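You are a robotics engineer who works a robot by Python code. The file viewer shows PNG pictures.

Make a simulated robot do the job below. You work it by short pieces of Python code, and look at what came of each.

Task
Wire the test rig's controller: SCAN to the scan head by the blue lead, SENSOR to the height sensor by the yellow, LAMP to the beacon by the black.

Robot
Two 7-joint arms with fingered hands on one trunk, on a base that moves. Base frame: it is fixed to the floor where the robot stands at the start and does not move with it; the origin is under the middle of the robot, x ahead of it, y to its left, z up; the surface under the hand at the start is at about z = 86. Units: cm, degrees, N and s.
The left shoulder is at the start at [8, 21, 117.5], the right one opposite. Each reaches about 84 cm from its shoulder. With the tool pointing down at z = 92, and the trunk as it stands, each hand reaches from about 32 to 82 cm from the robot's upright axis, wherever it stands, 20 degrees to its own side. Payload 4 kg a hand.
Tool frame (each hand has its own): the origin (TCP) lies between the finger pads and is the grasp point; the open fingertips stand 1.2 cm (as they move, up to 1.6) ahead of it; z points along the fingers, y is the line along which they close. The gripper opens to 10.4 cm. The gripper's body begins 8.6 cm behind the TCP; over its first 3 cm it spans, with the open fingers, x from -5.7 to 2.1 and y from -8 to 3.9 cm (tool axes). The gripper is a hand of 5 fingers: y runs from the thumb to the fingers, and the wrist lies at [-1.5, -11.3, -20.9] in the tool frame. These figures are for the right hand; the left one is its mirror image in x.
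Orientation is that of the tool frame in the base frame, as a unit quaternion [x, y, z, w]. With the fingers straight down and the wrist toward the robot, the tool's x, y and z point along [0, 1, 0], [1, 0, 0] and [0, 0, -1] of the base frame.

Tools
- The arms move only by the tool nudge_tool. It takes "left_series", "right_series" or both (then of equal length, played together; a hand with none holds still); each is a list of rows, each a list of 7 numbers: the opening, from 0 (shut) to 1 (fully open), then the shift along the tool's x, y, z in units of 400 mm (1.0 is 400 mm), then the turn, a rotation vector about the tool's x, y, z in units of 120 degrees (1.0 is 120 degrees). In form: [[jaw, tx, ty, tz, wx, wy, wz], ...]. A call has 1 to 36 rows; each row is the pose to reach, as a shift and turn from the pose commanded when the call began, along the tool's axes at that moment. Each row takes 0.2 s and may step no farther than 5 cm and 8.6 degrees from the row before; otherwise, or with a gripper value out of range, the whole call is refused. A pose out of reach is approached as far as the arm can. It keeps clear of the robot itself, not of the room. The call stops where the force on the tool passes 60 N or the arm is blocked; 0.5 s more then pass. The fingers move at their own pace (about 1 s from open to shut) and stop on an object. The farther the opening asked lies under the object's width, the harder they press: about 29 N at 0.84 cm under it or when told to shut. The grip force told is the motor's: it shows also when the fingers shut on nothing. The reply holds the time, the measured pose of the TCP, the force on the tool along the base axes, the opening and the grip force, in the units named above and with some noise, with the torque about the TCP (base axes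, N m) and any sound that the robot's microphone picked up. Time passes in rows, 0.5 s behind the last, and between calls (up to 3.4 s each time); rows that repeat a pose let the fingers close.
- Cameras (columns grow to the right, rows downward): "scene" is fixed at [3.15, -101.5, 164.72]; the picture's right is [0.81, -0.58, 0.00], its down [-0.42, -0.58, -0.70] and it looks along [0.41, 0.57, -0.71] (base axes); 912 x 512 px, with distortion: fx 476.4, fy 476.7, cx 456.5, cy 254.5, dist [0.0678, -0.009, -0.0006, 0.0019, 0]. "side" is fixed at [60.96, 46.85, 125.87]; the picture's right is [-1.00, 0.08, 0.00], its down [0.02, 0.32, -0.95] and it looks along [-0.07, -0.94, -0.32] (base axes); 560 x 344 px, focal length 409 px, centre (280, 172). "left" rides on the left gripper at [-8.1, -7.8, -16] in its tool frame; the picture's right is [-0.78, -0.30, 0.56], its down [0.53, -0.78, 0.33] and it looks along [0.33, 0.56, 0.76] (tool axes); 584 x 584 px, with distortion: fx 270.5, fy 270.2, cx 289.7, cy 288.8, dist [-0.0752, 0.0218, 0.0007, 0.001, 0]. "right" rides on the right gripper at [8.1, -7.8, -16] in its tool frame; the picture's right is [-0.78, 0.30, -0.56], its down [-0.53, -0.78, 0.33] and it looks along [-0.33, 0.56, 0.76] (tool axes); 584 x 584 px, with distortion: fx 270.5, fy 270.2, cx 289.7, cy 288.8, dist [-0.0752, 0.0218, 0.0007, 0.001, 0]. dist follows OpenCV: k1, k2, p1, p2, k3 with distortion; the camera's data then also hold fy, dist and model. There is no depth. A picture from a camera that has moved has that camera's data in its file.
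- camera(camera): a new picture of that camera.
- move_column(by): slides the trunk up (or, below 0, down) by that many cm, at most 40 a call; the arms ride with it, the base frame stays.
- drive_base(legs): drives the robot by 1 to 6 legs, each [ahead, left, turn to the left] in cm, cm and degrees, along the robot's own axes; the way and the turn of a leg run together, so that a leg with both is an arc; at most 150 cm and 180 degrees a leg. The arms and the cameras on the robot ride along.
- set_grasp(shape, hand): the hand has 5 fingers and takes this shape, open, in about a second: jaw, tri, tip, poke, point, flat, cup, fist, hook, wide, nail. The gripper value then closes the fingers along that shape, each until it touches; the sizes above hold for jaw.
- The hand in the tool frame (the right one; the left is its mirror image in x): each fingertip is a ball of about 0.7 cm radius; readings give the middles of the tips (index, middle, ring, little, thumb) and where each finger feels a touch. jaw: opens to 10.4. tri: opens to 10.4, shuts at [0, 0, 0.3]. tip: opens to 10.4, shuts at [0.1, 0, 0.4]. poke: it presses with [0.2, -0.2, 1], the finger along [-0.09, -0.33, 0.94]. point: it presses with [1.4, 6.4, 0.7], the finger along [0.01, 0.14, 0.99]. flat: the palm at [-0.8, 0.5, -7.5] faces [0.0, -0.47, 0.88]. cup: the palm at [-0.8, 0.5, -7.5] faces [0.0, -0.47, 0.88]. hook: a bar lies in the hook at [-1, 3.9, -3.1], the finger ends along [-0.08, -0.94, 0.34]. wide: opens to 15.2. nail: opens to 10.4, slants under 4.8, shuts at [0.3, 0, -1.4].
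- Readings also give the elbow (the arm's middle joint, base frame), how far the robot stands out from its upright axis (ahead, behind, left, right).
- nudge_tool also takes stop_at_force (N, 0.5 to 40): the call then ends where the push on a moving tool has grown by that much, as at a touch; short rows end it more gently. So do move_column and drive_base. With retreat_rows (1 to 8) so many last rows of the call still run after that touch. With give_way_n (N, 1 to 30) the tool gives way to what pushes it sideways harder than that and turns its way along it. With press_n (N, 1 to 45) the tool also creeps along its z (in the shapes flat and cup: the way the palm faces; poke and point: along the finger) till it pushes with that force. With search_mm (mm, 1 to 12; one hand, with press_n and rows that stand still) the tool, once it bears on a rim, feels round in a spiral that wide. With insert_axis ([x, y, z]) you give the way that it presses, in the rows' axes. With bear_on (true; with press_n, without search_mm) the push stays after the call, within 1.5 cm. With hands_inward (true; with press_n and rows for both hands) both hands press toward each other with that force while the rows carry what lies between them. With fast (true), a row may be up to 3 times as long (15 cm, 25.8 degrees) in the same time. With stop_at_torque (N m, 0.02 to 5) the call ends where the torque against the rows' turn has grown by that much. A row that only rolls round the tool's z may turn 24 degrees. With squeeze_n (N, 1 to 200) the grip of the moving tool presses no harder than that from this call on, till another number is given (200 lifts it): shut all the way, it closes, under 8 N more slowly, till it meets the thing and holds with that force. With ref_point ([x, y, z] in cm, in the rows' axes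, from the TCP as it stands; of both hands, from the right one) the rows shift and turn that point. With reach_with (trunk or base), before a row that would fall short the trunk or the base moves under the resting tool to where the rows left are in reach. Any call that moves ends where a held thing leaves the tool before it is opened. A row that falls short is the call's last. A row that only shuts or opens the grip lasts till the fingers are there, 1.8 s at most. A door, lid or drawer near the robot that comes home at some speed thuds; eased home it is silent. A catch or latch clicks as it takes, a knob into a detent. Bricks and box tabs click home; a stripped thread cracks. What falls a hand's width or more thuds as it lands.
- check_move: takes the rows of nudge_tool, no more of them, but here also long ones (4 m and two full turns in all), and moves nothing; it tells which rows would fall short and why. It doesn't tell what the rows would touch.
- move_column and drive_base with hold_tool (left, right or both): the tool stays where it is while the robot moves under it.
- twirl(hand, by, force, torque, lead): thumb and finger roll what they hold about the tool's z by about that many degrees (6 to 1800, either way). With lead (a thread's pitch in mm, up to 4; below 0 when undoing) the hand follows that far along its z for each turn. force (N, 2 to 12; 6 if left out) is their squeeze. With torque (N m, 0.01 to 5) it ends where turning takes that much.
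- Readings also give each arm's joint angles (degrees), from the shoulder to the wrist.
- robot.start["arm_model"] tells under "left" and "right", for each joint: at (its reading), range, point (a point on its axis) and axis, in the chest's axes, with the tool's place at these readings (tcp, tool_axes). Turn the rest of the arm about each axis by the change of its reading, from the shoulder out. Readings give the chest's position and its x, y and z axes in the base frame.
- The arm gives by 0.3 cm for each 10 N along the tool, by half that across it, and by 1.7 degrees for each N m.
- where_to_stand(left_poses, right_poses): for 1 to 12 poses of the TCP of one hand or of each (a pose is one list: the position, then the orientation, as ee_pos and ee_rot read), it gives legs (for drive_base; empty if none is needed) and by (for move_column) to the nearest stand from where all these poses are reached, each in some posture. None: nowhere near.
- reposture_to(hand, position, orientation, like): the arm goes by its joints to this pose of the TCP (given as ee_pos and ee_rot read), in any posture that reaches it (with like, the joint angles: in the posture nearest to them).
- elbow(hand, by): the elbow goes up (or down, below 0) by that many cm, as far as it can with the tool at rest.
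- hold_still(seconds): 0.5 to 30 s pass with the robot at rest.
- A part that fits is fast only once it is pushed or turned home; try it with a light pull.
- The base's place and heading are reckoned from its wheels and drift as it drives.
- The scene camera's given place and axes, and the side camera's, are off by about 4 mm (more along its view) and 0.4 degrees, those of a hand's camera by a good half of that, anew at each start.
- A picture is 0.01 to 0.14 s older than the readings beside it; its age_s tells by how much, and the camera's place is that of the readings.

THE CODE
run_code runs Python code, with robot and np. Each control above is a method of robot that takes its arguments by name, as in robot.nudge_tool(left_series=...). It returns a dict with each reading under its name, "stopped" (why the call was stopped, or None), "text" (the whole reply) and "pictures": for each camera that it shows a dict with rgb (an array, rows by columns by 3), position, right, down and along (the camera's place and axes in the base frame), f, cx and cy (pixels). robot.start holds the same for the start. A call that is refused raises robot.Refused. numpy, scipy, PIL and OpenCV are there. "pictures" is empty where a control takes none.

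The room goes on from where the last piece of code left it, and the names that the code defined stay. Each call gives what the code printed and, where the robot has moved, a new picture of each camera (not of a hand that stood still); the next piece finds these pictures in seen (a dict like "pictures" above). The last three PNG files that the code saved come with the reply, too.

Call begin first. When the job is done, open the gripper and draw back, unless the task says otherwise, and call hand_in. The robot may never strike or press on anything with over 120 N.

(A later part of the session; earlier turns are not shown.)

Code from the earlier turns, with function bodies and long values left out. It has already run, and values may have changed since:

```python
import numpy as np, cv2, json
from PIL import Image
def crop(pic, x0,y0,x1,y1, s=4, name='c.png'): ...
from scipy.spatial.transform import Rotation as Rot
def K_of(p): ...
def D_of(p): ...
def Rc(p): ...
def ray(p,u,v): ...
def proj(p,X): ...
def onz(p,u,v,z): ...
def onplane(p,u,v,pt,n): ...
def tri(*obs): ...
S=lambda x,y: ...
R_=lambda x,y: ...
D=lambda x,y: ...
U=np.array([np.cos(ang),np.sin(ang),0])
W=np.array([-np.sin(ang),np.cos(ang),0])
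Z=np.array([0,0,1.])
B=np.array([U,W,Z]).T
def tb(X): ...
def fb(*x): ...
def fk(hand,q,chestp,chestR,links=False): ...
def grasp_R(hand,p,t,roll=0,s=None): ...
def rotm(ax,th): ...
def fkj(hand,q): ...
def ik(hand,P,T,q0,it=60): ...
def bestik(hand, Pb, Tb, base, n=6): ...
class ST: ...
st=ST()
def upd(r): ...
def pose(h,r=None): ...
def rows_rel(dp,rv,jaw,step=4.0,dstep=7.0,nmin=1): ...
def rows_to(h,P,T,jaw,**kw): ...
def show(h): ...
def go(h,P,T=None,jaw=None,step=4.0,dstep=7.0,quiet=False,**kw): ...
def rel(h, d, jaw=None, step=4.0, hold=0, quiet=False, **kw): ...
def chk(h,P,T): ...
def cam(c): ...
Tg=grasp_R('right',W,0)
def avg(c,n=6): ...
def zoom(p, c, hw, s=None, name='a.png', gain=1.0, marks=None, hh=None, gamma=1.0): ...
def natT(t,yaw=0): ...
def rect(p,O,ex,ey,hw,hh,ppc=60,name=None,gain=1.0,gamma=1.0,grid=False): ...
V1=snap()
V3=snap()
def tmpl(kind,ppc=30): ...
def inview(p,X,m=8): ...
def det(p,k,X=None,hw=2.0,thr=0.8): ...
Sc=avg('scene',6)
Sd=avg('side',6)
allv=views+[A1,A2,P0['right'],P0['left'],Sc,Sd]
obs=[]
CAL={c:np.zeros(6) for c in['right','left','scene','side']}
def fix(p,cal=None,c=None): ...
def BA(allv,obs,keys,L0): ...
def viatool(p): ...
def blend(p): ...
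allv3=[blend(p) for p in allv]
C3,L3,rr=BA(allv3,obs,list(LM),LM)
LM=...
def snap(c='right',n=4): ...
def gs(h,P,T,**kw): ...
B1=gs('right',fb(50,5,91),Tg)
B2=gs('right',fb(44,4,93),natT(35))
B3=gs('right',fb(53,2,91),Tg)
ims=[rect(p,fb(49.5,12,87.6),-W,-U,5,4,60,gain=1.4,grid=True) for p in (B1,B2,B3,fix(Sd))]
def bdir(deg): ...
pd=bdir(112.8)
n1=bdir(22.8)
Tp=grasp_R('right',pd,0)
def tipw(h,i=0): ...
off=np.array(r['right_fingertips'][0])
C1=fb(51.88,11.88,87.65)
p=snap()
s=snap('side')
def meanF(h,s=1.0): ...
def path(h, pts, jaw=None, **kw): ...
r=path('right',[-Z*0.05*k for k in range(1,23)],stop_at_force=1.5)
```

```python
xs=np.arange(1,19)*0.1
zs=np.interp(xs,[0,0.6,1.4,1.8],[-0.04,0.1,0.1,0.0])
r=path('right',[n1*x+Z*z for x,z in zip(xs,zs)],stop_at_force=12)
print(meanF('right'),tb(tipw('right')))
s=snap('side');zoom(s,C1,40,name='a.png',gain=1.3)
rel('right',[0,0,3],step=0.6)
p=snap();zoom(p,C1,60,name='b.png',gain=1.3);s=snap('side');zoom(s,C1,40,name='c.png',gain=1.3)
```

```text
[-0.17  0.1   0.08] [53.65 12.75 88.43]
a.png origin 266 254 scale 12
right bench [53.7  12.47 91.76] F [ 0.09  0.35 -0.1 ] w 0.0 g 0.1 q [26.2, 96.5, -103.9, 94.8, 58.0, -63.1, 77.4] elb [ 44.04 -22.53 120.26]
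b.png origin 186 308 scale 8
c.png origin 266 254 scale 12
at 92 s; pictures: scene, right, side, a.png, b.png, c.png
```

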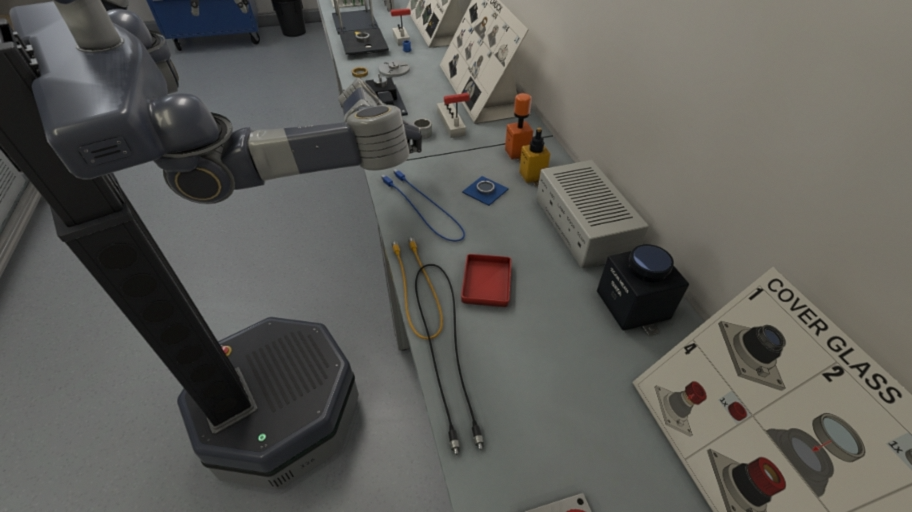

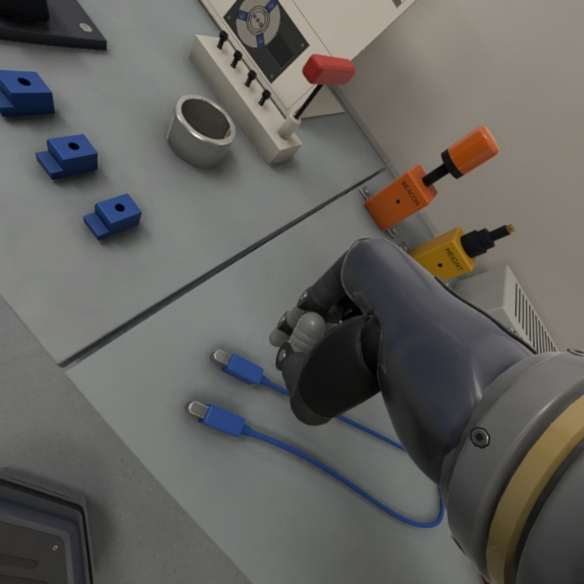

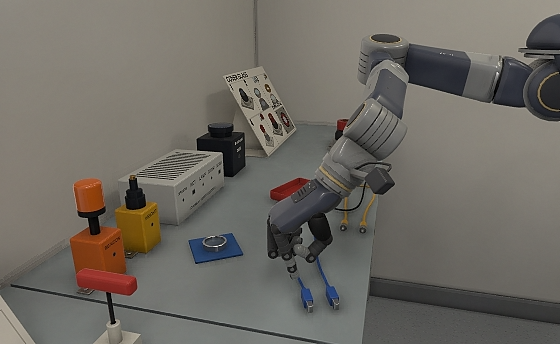

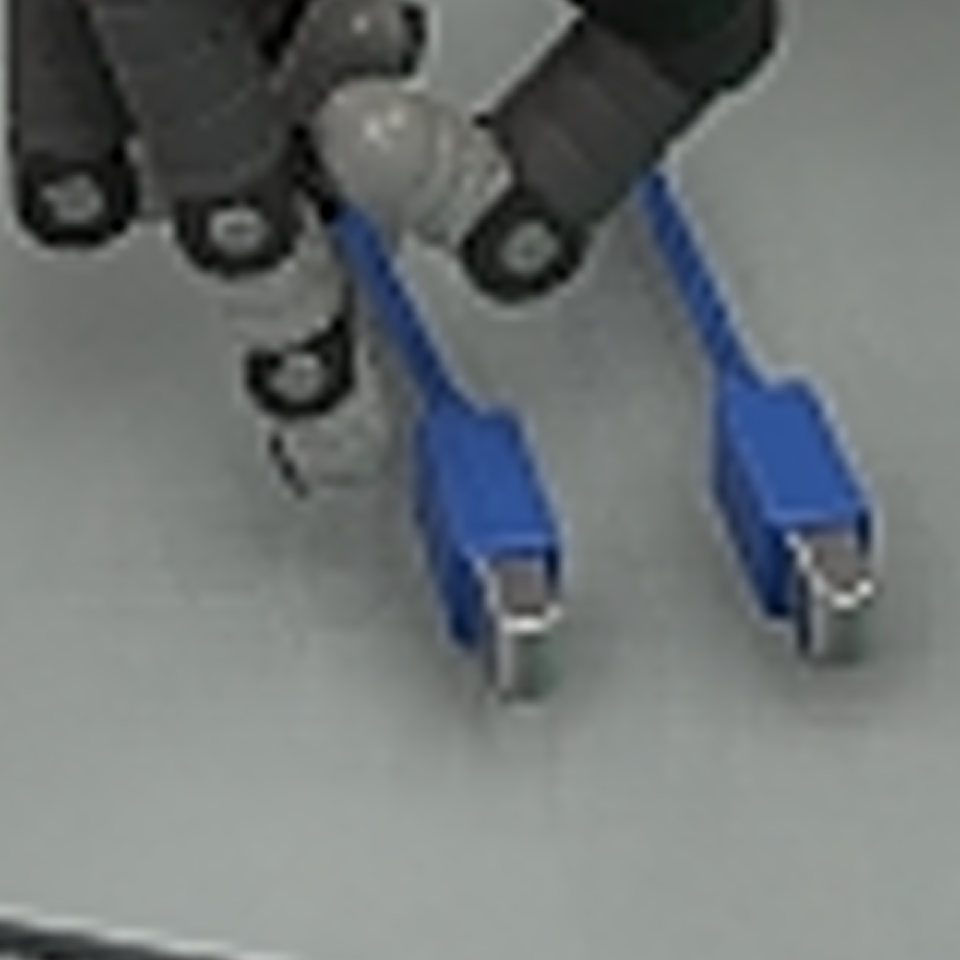

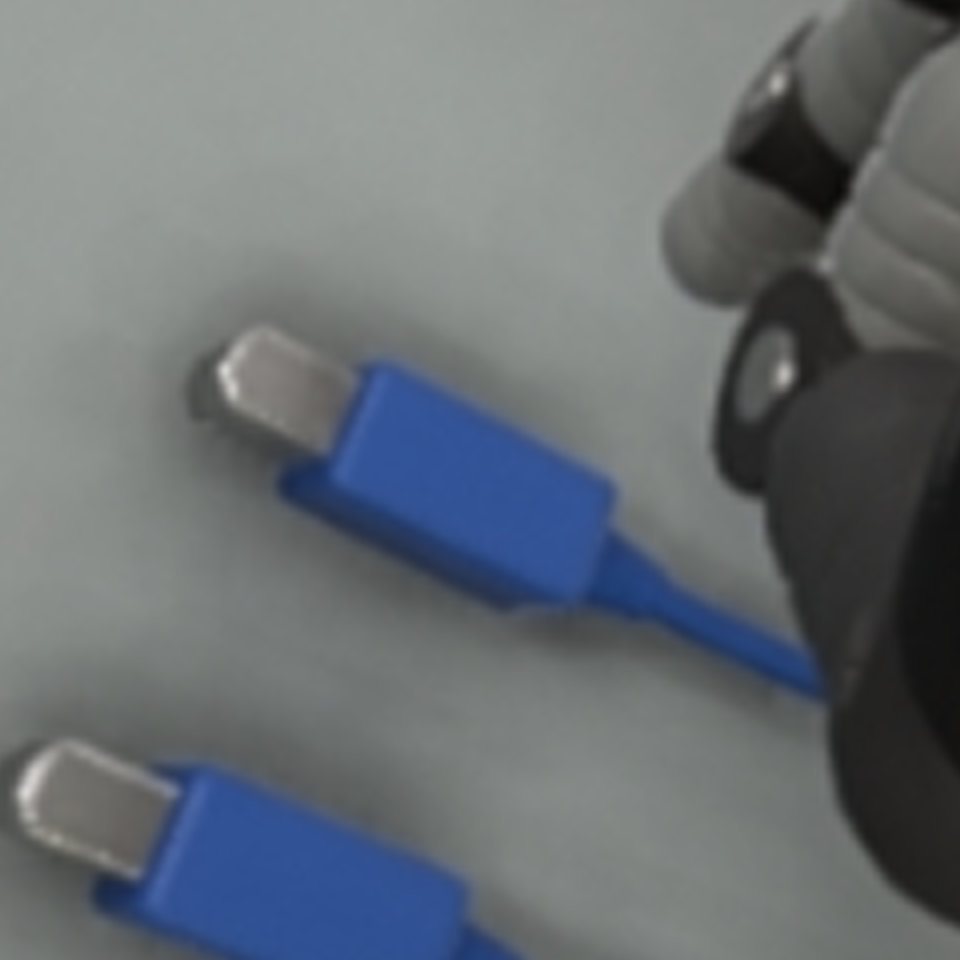

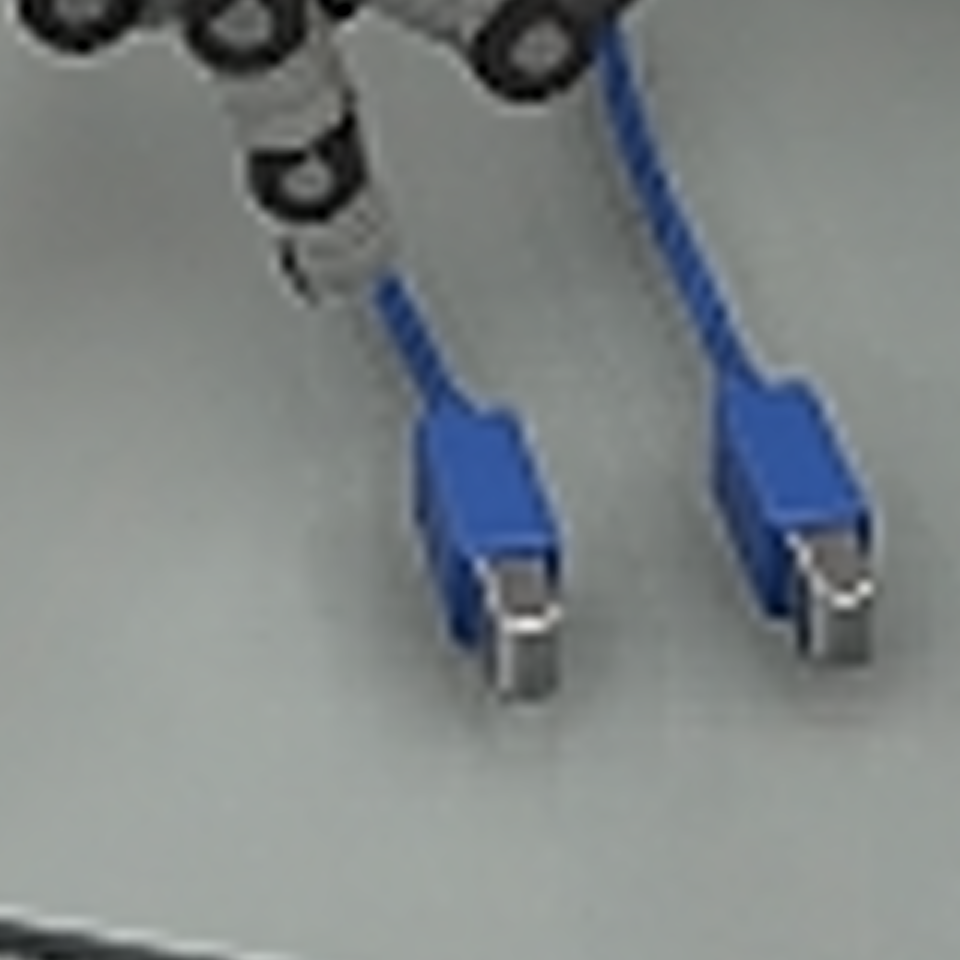

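```python
go('right',C1+Z*(0.7+0.8)-Tp@off-n1*0.1,Tp,quiet=True)
r=path('right',[-Z*0.05*k for k in range(1,25)],stop_at_force=3)
print(meanF('right'),tb(tipw('right')))
ims=[]
def tile(p,c,hw,s,gain=1.3,marks=None):
    zoom(p,c,hw,s=s,name='_t.png',gain=gain,marks=marks) if False else None
    c=np.array(c,float);c=proj(p,c) if len(c)==3 else c;x0=int(round(c[0]))-hw;y0=int(round(c[1]))-hw
    im=np.clip(cv2.warpAffine((p['rgb']*gain).astype(np.float32),np.array([[1/s,0,x0],[0,1/s,y0]]),(2*hw*s,2*hw*s),flags=cv2.INTER_CUBIC|cv2.WARP_INVERSE_MAP),0,255).astype(np.uint8)
    for m in (marks if marks is not None else []):
        m=proj(p,m);cv2.circle(im,(int(round((m[0]-x0)*s)),int(round((m[1]-y0)*s))),2,(255,0,0),-1)
    return im
for k in range(4):
    dz=[-0.06,0.03,0,-0.05][k]
    path('right',[(n1*0.4+Z*dz)*j/4 for j in range(1,5)],stop_at_force=12)
    print(meanF('right',0.6),tb(tipw('right')),st.r['right_fingertips'][0]);ims.append(tile(snap('side'),C1,25,8))
Image.fromarray(np.hstack(ims)).save('a.png')
```

```text
STOPPED: stopped in row 17 (right hand): the force on the tool changed by as much as was asked; the commanded pose now lies on the row's line, as far along as the tool got
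[-0.02 -0.38  0.89] [51.58 11.95 88.26]
[-0.3  -0.15  0.02] [51.87 12.11 88.46] [0.31, -0.12, 0.22]
[-0.07 -0.11 -0.17] [52.16 12.21 88.59] [0.31, -0.12, 0.22]
[ 0.24 -0.25 -0.28] [52.6  12.38 88.5 ] [0.31, -0.12, 0.22]
[ 0.21 -0.23 -0.04] [52.95 12.58 88.43] [0.31, -0.12, 0.22]
at 104 s; pictures: scene, right, side, a.png
```

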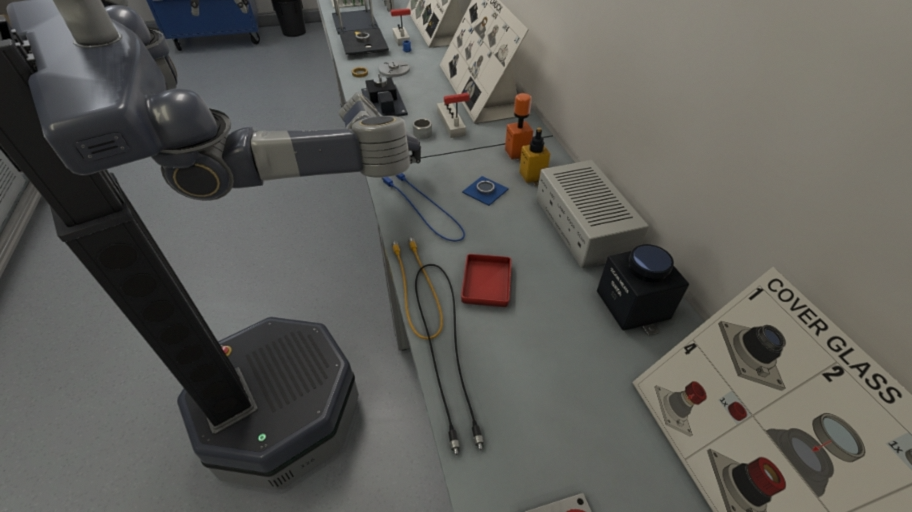

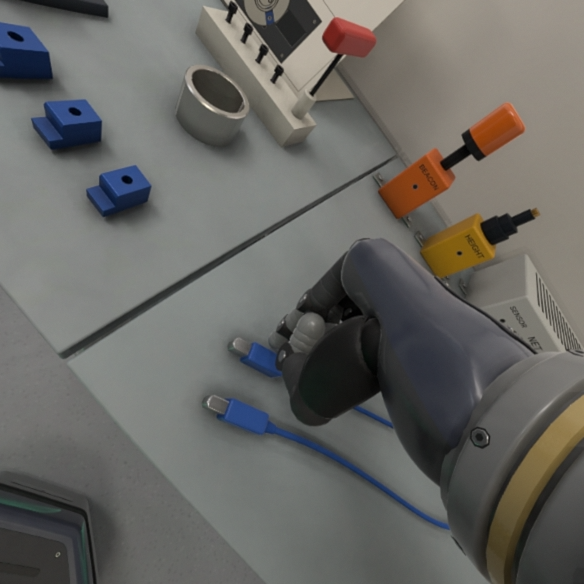

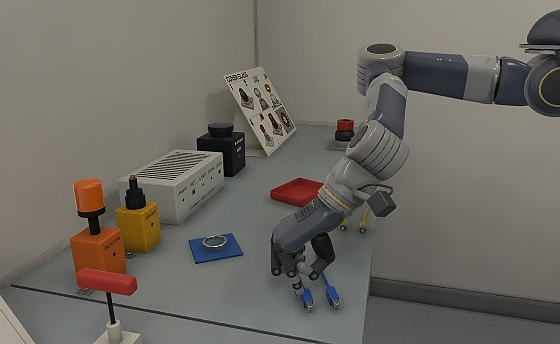

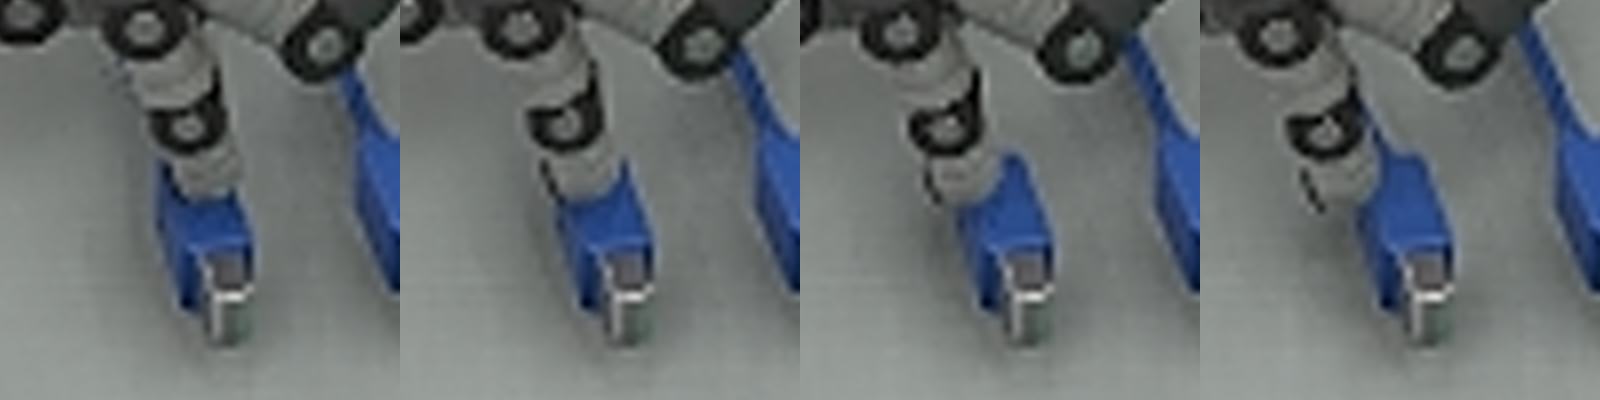

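```python
rel('right',[0,0,0.6],quiet=True)
go('right',C1+Z*(0.7+0.45)-Tp@np.array(st.r['right_fingertips'][0])+n1*0.05,Tp,quiet=True)
r=path('right',[Z*0]*6,press_n=3);print(r['text'][:300]);print(tb(r['right_wrist_force']),tb(tipw('right')))
ims=[tile(snap('side'),C1,25,8)]
for k in range(3):
    r=path('right',[(n1*0.55)*j/8 for j in range(1,9)],press_n=3)
    print(tb(r['right_wrist_force']),tb(tipw('right')),st.r['right_fingertips'][0]);ims.append(tile(snap('side'),C1,25,8))
Image.fromarray(np.hstack(ims)).save('a.png')
```

```text
time: 107.1
left_ee_pos: [31.49, 41.82, 118.89]
left_ee_rot: [0.819, 0.574, 0.001, 0.001]
left_wrist_force: [1.2, 0.6, -0.4]
left_mean force: [-0.27, 0.04, -0.05]
left_moment: [0.03, 0.0, 0.01]
left_width: 10.39
left_gripper_force: 0.0
left_shape: jaw
left_fingertips: [[-0.62, 5.83, 0.25], [1.08, 5.
[ 1.17 -0.01  4.  ] [51.67 11.7  88.46]
[ 0.23 -0.34  4.3 ] [52.86 12.02 88.33] [0.18, 0.45, 0.42]
[-0.1   0.28  2.2 ] [53.02 12.08 88.31] [0.19, 0.15, 0.27]
[0.31 0.32 2.1 ] [53.47 12.36 88.05] [0.2, 0.18, 0.38]
at 114 s; pictures: scene, right, side, a.png
```

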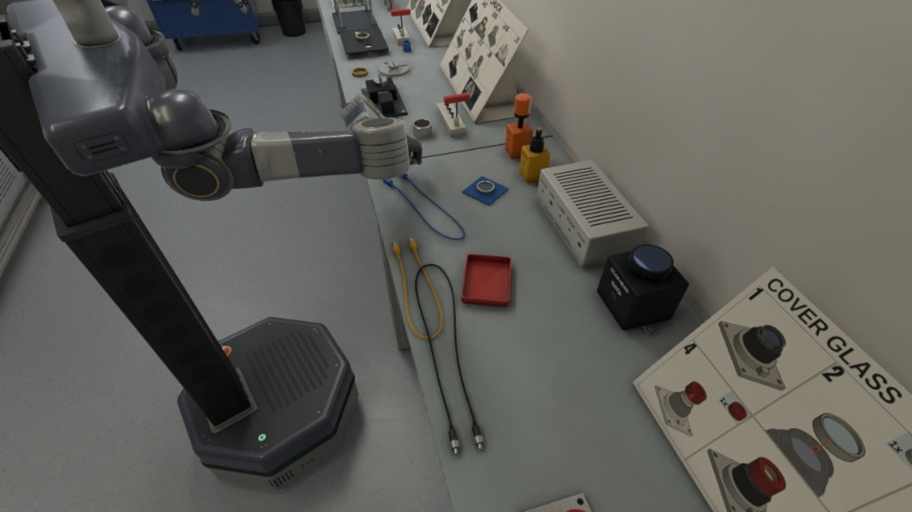

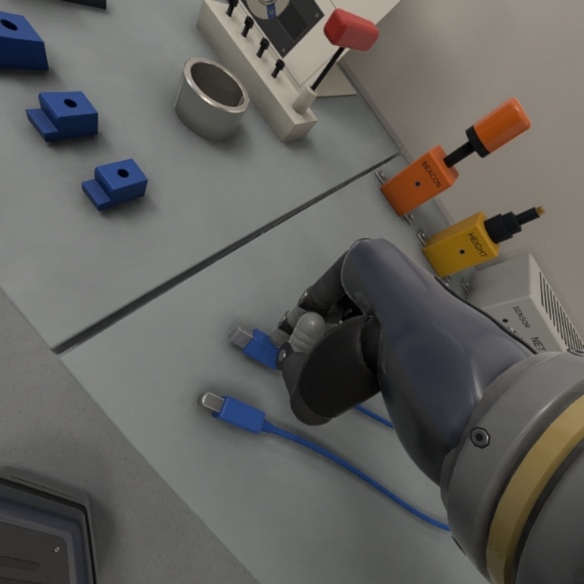

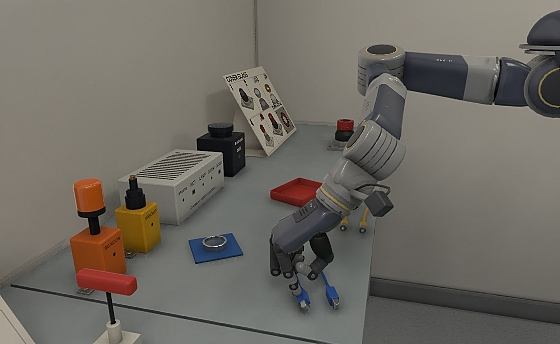

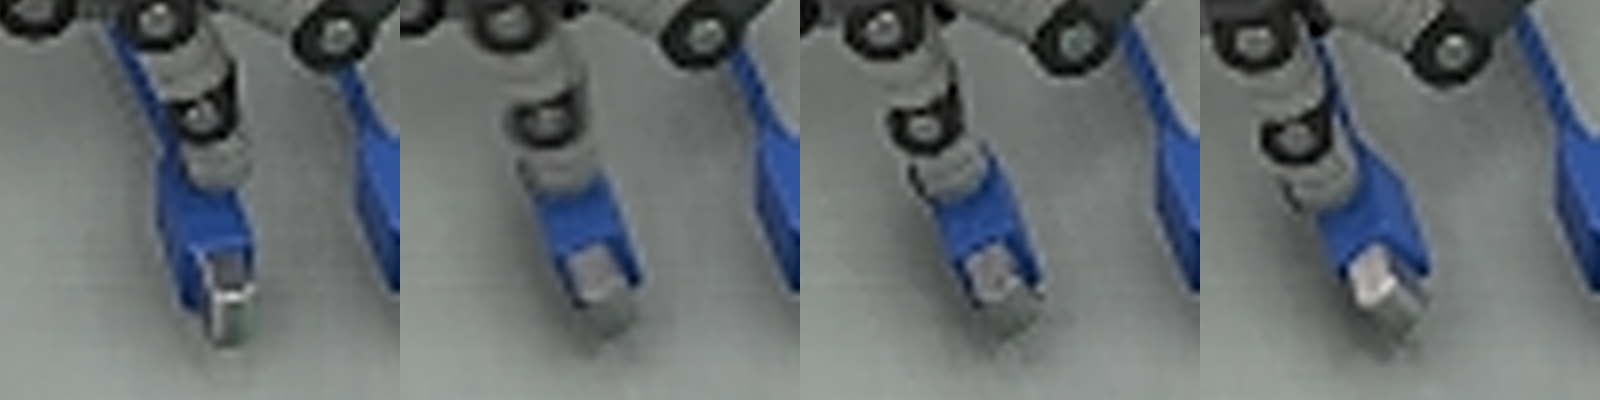

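```python
ims=[]
r=path('right',[(n1*0.5)*j/8 for j in range(1,9)],press_n=2.5)
print(tb(r['right_wrist_force']),tb(tipw('right')),st.r['right_fingertips'][0]);ims.append(tile(snap('side'),C1+n1,25,8))
rel('right',[0,0,3],step=0.4);meanF('right');ims.append(tile(snap('side'),C1+n1,25,8))
Image.fromarray(np.hstack(ims)).save('a.png')
p=snap();zoom(p,C1,60,name='b.png',gain=1.3)
```

```text
[-0.32  0.31  0.9 ] [53.71 12.5  87.87] [0.24, 0.12, 0.28]
right bench [53.89 12.24 91.1 ] F [-0.18 -0.38  0.1 ] w 0.0 g 0.0 q [26.8, 93.3, -104.3, 94.1, 55.4, -62.6, 77.1] elb [ 43.84 -22.85 119.69]
b.png origin 185 307 scale 8
at 119 s; pictures: scene, right, side, a.png, b.png
```

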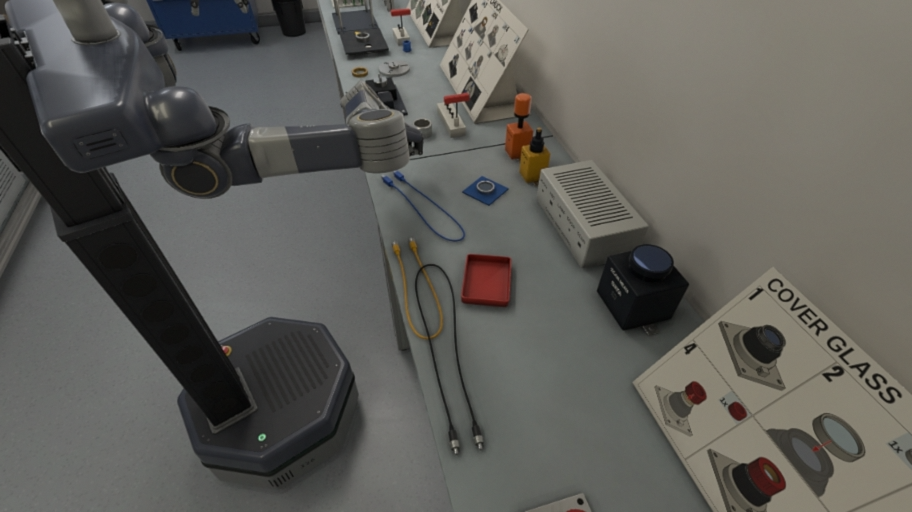

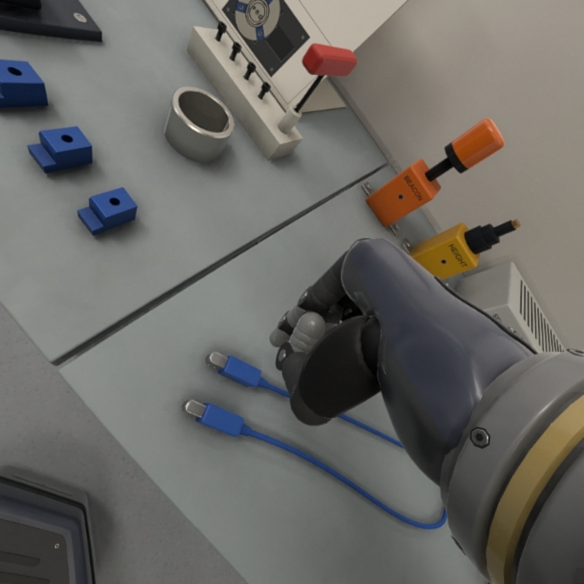

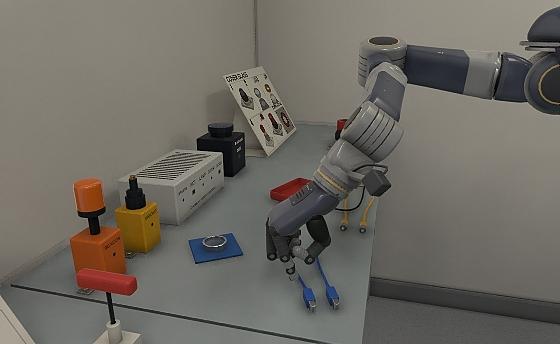

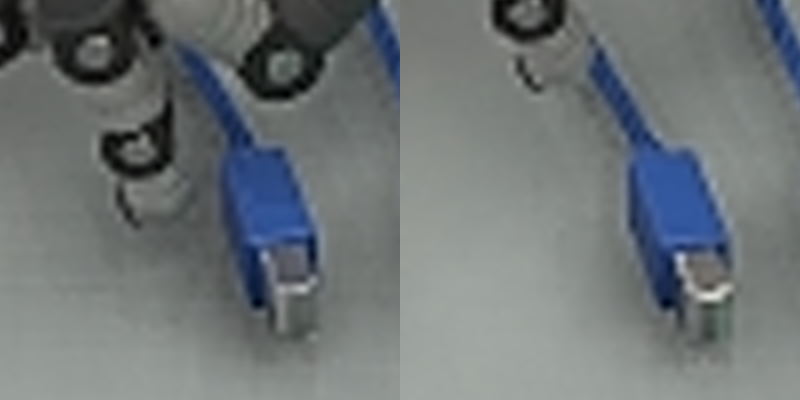

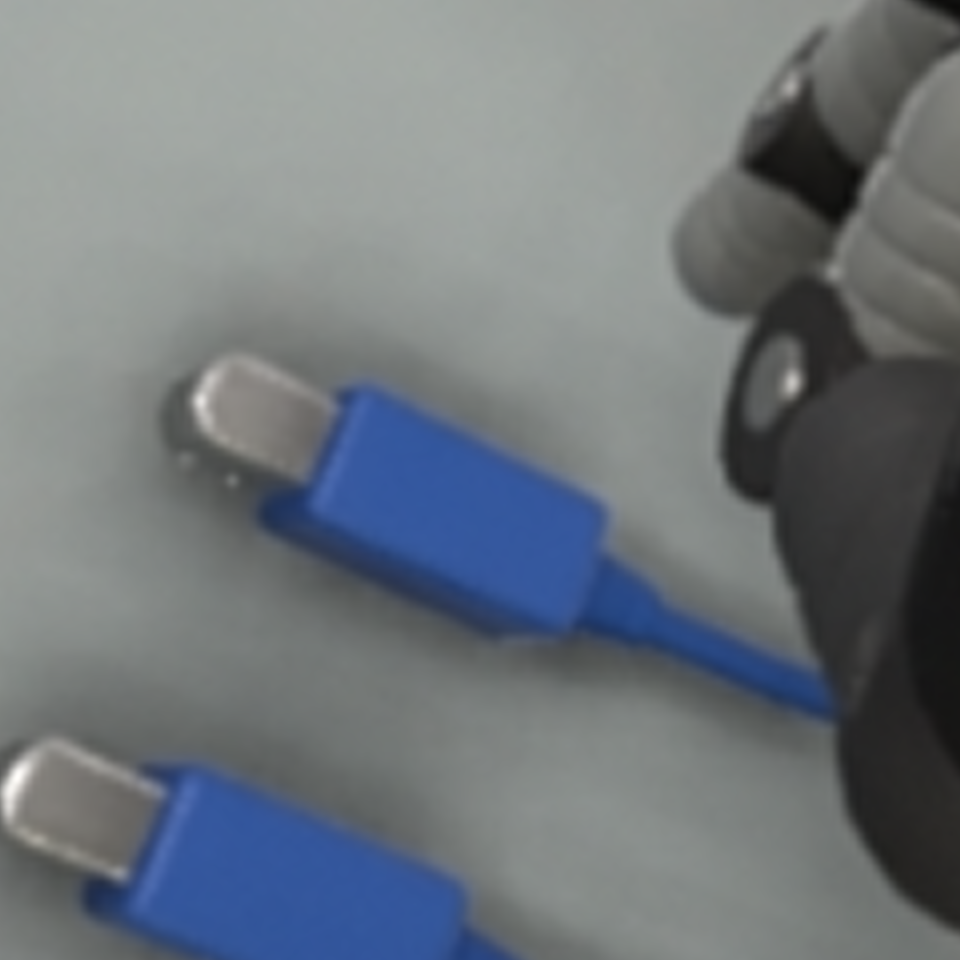

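```python
rel('right',[0,-4,6],quiet=True)
Scf=fix(Sc);Sdf=fix(Sd);V3f=fix(blend(V3));V1f=fix(blend(V1))
print('poster bl',tb(onz(Scf,634,384,86.05)),tb(onz(Sdf,268.5,156,86.05)),tb(onz(V3f,317,463,86.05)))
print('poster tl',[tb(x) if i==0 else x for i,x in enumerate(tri((Scf,772,267),(Sdf,222,76),(V3f,401,238)))])
for nm,o in dict(head_tl=[(Scf,607,257),(V3f,192,254)],head_tr=[(Scf,637,297),(V3f,275,306)],head_bl=[(Scf,598,290),(V3f,130,346)],lens=[(Scf,651,260),(Sdf,220.5,124.5)],beacon_top=[(Scf,523,96),(Sdf,88,182)],sens_top=[(Scf,538.5,129.5),(Sdf,133,176)],beac_box=[(Scf,518,136),(Sdf,121,229)]).items():
    X,e=tri(*o);print(nm,tb(X),e)
def sideT(t): return grasp_R('right',U,t,roll=90)
print(B.T@sideT(45))
for base in [(0,0,19.5,117),(5,-10,0,115),(10,-10,0,115),(10,-25,0,115),(15,-10,0,115),(15,-25,0,115),(15,-40,0,115),(10,-10,0,105),(10,-25,0,105)]:
    o=[bestik('right',[81.5,b,91.06],B.T@sideT(45),base) for b in(-30,-45)]
    print(base,[x[0] if x else None for x in o])
for base in [(0,0,19.5,117),(0,0,0,115),(0,10,0,115),(5,0,0,115),(10,-10,0,115),(10,0,0,115)]:
    o=bestik('right',[51.7,11.7,87.2],B.T@grasp_R('right',pd,42),base);print(base,o[:3])
```

```text
poster bl [ 79.96 -61.27  86.05] [ 79.88 -62.62  86.05] [ 79.88 -61.75  86.05]
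poster tl [array([ 94.65, -61.07, 112.4 ]), [0.04, 0.14, 0.14]]
head_tl [ 83.77 -39.89  96.89] [0.09, 0.09]
head_tr [ 84.87 -49.49  96.28] [0.68, 0.68]
head_bl [ 84.41 -39.68  86.09] [0.1, 0.1]
lens [ 89.19 -45.32  99.92] [0.18, 0.18]
beacon_top [ 86.81  13.9  103.53] [0.06, 0.06]
sens_top [ 86.79   2.28 100.46] [0.06, 0.06]
beac_box [84.88 10.37 93.92] [0.23, 0.23]
[[ 0.71  0.    0.71]
 [-0.71 -0.    0.71]
 [ 0.   -1.   -0.  ]]
(0, 0, 19.5, 117) [(3, array([ 45.,  77., 112.,   5., 124.,  69., -93.]), array([ 42., -28., 111.])), None]
(5, -10, 0, 115) [(33, array([  1.,  64.,  44.,  35.,  13., -75., 103.]), array([ 39., -30., 100.])), None]
(10, -10, 0, 115) [(34, array([-13.,  78.,  98.,  56., -30., -81.,  80.]), array([ 46., -22., 109.])), (28, array([  45.,   80., -102.,   30.,  -30.,   57.,  -84.]), array([ 37., -53., 110.]))]
(10, -25, 0, 115) [(45, array([-34.,  79., 101.,  61., -30., -69.,  87.]), array([ 41., -28., 110.])), (49, array([ 44.,  75., -92.,  56., -59.,  39., -55.]), array([ 37., -67., 107.]))]
(15, -10, 0, 115) [(54, array([ 53.,  65., -82.,  71., -83.,  45., -44.]), array([ 37., -54., 102.])), (48, array([ 59.,  75., -91.,  50., -49.,  54., -75.]), array([ 36., -57., 107.]))]
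(15, -25, 0, 115) [(40, array([  35.,   82., -107.,   76.,  -88.,   19.,   -7.]), array([ 46., -65., 112.])), (53, array([  45.,   49.,  -53.,   71., -107.,   62.,  -45.]), array([ 37., -62.,  94.]))]
(15, -40, 0, 115) [(37, array([  12.,   64.,  -79.,   67., -127.,   37.,   12.]), array([ 49., -69., 102.])), (55, array([  37.,   69.,  -90.,   76., -102.,   32.,  -10.]), array([ 44., -79., 104.]))]
(10, -10, 0, 105) [(49, array([ 44.,  75., -71.,  61., -81.,  55., -40.]), array([ 37., -52.,  97.])), (35, array([ 42.,  72., -38.,  37., -96.,  78., -64.]), array([ 38., -50.,  94.]))]
(10, -25, 0, 105) [(37, array([-36.,  87.,  91.,  66., -35., -77.,  97.]), array([ 41., -27., 103.])), (52, array([ 42.,  72., -63.,  61., -88.,  59., -39.]), array([ 37., -66.,  95.]))]
(0, 0, 19.5, 117) [(52, array([ 45.,  29., -58.,  95.,  50., -61.,  27.]), array([ 26., -24.,  90.])), (46, array([ 27.,  21., -32.,  95.,  44., -69.,  19.]), array([ 23., -19.,  88.])), (44, array([ 17.,  19., -19.,  95.,  41., -71.,  16.]), array([ 23., -17.,  88.]))]
(0, 0, 0, 115) [(68, array([ 20.,  54., -73.,  79.,  67., -45.,  37.]), array([ 30., -31.,  97.])), (48, array([ -7.,  34., -20.,  79.,  44., -67.,  19.]), array([ 23., -20.,  89.])), (44, array([-17.,  33.,  -4.,  79.,  38., -71.,  14.]), array([ 22., -17.,  89.]))]
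(0, 10, 0, 115) [(63, array([ 38.,  55., -80.,  84.,  80., -47.,  24.]), array([ 26., -27.,  98.])), (63, array([ 38.,  54., -78.,  84.,  79., -49.,  24.]), array([ 26., -27.,  97.])), (25, array([-43.,  93., 122.,  84., 136.,  81., 114.]), array([ 28.,  11., 118.]))]
(5, 0, 0, 115) [(57, array([ 24.,  46., -73.,  90.,  56., -50.,  44.]), array([ 32., -31.,  94.])), (47, array([ -3.,  27., -26.,  90.,  41., -68.,  25.]), array([ 25., -21.,  88.])), (47, array([ -3.,  27., -26.,  90.,  41., -68.,  25.]), array([ 25., -21.,  88.]))]
(10, -10, 0, 115) [(52, array([-28.,  27., -16.,  88.,  25., -63.,  37.]), array([ 29., -26.,  88.])), (25, array([-82.,  43.,  67.,  88.,   3., -72.,   1.]), array([ 19., -11.,  93.])), (22, array([   5.,   46.,  -71.,   88., -142.,   49., -116.]), array([ 39., -34.,  94.]))]
(10, 0, 0, 115) [(46, array([ 15.,  25., -52., 101.,  40., -65.,  35.]), array([ 28., -25.,  87.])), (46, array([ 29.,  42., -79., 101.,  47., -52.,  51.]), array([ 34., -32.,  93.])), (46, array([ 30.,  57., -93., 101.,  50., -40.,  65.]), array([ 38., -35.,  99.]))]
at 120 s; pictures: scene, right, side
```

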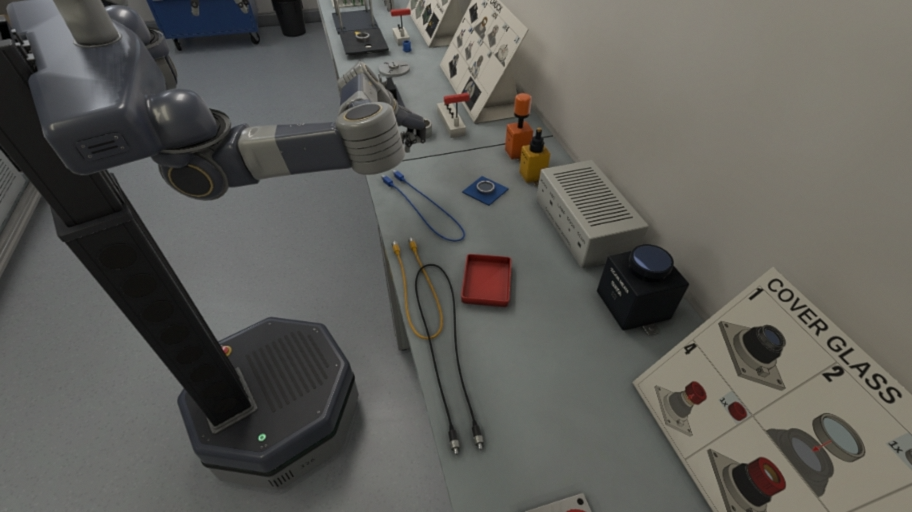

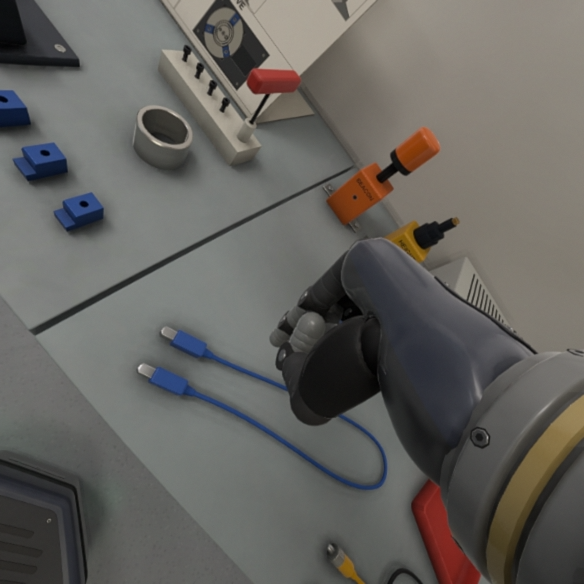

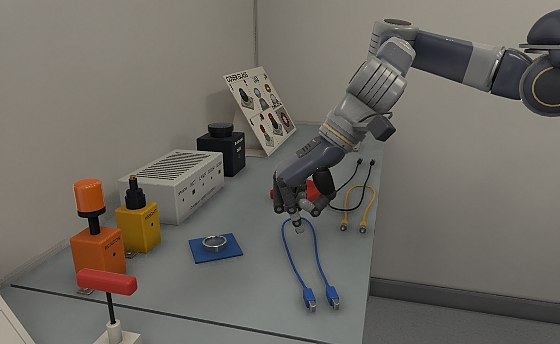

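```python
r=upd(robot.set_grasp(shape='tip',hand='right'));st.jaw['right']=0.22
Tp=grasp_R('right',pd,42)
chk('right',fb(53,8,93),Tp)
go('right',fb(53,7,96),Tp)
p=gs('right',fb(53,8,91.5),Tp);print(st.r['right_fingertips'])
rect(p,fb(49.5,12,87.65),-W,-U,5,4,100,gain=1.4,grid=True,name='a.png')
s=snap('side');zoom(s,fb(52,5,92),70,name='b.png',gain=1.3)
```

```text
every row is in reach
right fingertips at the last pose, as now bent (base frame): [[58.4, -9.7, 92.9], [52.5, -14.0, 96.0], [52.3, -15.8, 95.5], [52.2, -17.0, 95.1], [46.9, -10.4, 92.9]]
right bench [52.86  6.92 95.91] F [-0.19  0.25 -0.6 ] w 2.19 g 0.1 q [62.1, 77.2, -94.4, 101.5, 83.8, -34.7, 47.4] elb [ 34.82 -38.42 111.22]
   err 0.18 cm 0.4 deg
right bench [53.09  8.   91.63] F [-0.84 -0.62  1.2 ] w 2.15 g 0.1 q [59.8, 73.7, -98.9, 98.5, 79.0, -30.8, 48.2] elb [ 35.47 -37.4  109.03]
[[0.07, 1.82, 0.4], [-0.9, -0.35, -4.67], [-2.42, -0.65, -5.48], [-3.67, -0.83, -6.08], [0.02, -1.95, 0.25]]
b.png origin 244 177 scale 7
at 124 s; pictures: scene, right, side, a.png, b.png
```

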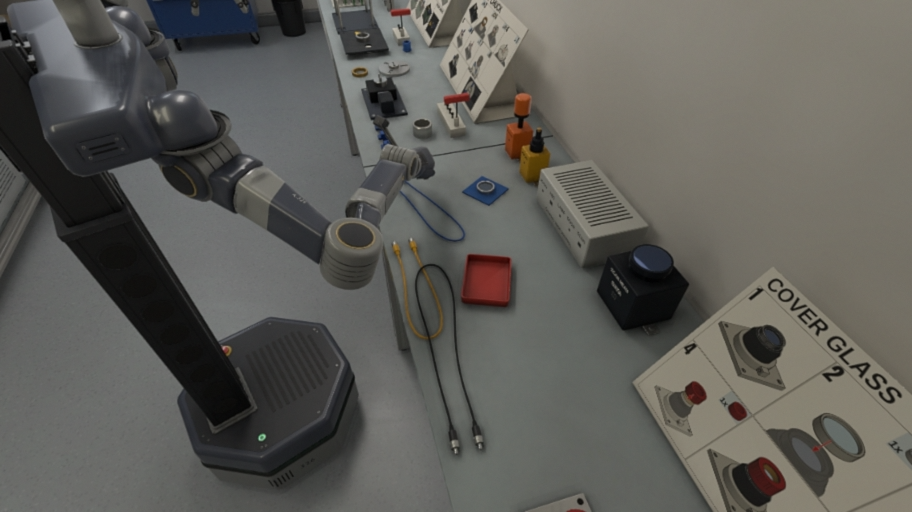

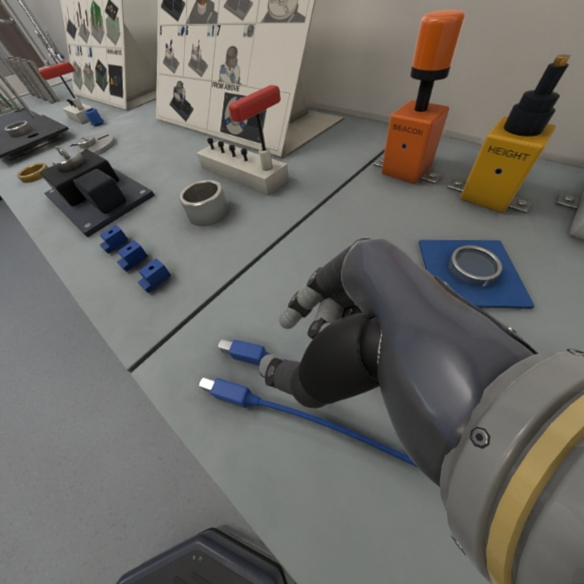

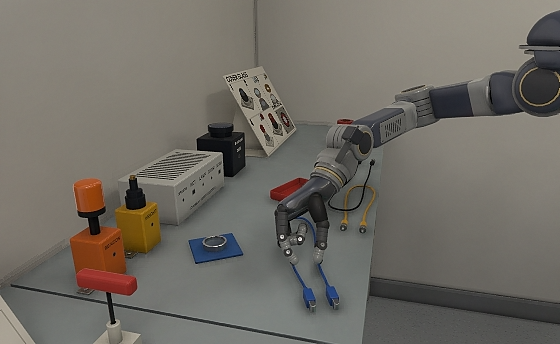

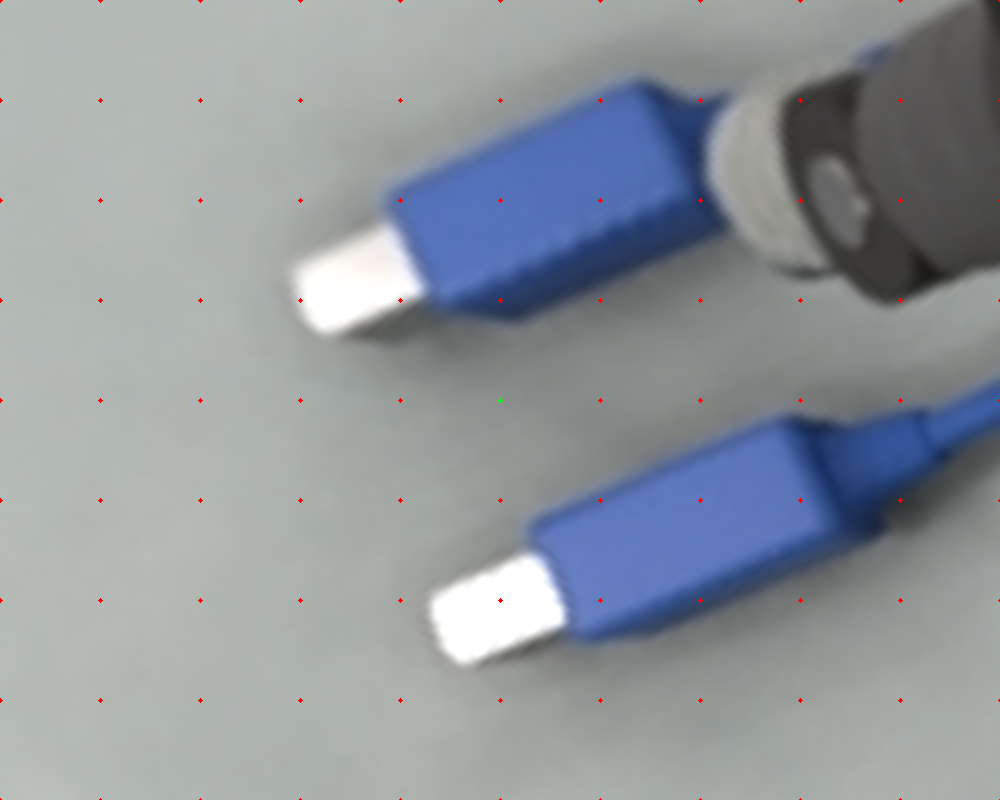

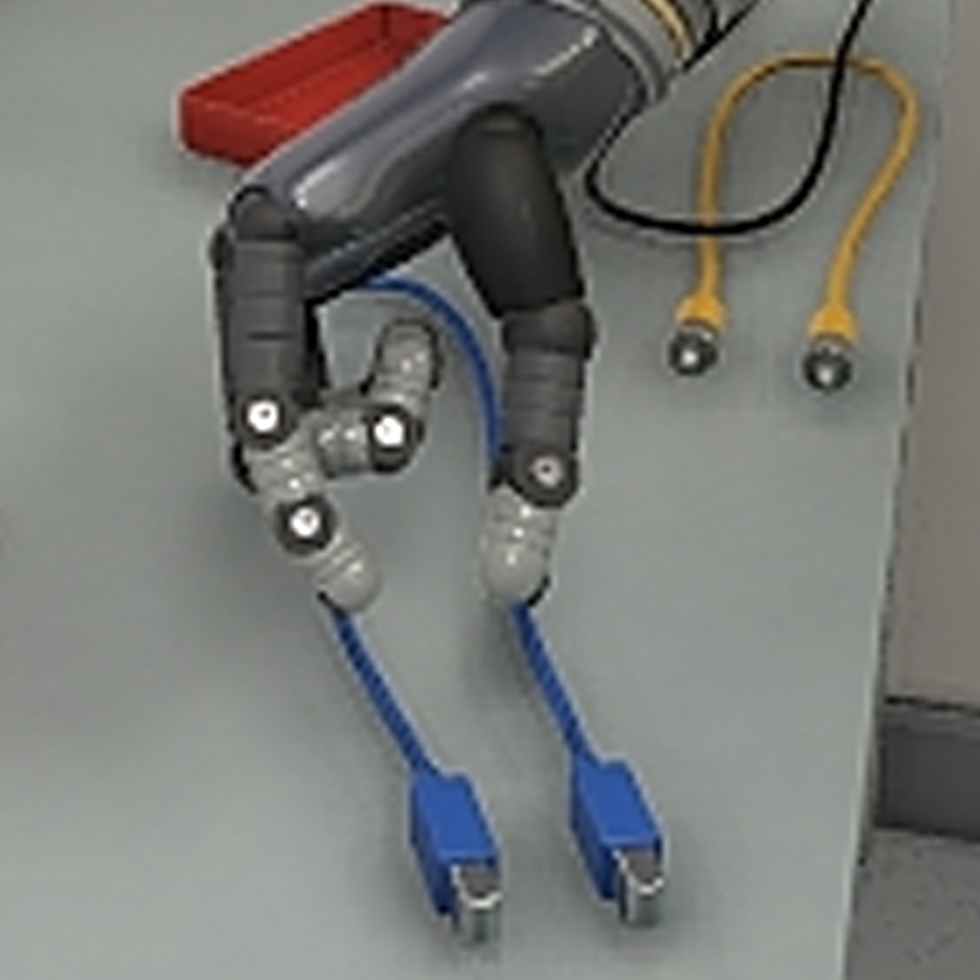

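```python
def pinch_off(h):
    f=np.array(st.r[h+'_fingertips']);return (f[0]+f[4])/2
def pinchw(h):
    P,T=pose(h);return P+T@pinch_off(h)
pd=bdir(114.5);Tp=grasp_R('right',pd,42);G=fb(51.58,11.59,86.9)
po=np.array([0.05,-0.05,0.35])
p=gs('right',G+Z*1.9-Tp@po,Tp);print(tb(pinchw('right')))
s=snap('side')
mk=[tipw('right',0),tipw('right',4),G+Z*.75]
Image.fromarray(np.hstack([tile(p,G,50,8,marks=mk),tile(s,G,40,10,marks=mk)])).save('a.png')
```

```text
right bench [51.72 11.39 88.92] F [-0.21  0.88 -0.7 ] w 2.15 g 0.0 q [54.9, 69.1, -100.5, 96.9, 69.2, -29.0, 54.1] elb [ 36.26 -35.2  106.53]
[51.55 11.59 88.71]
at 125 s; pictures: scene, right, side, a.png
```

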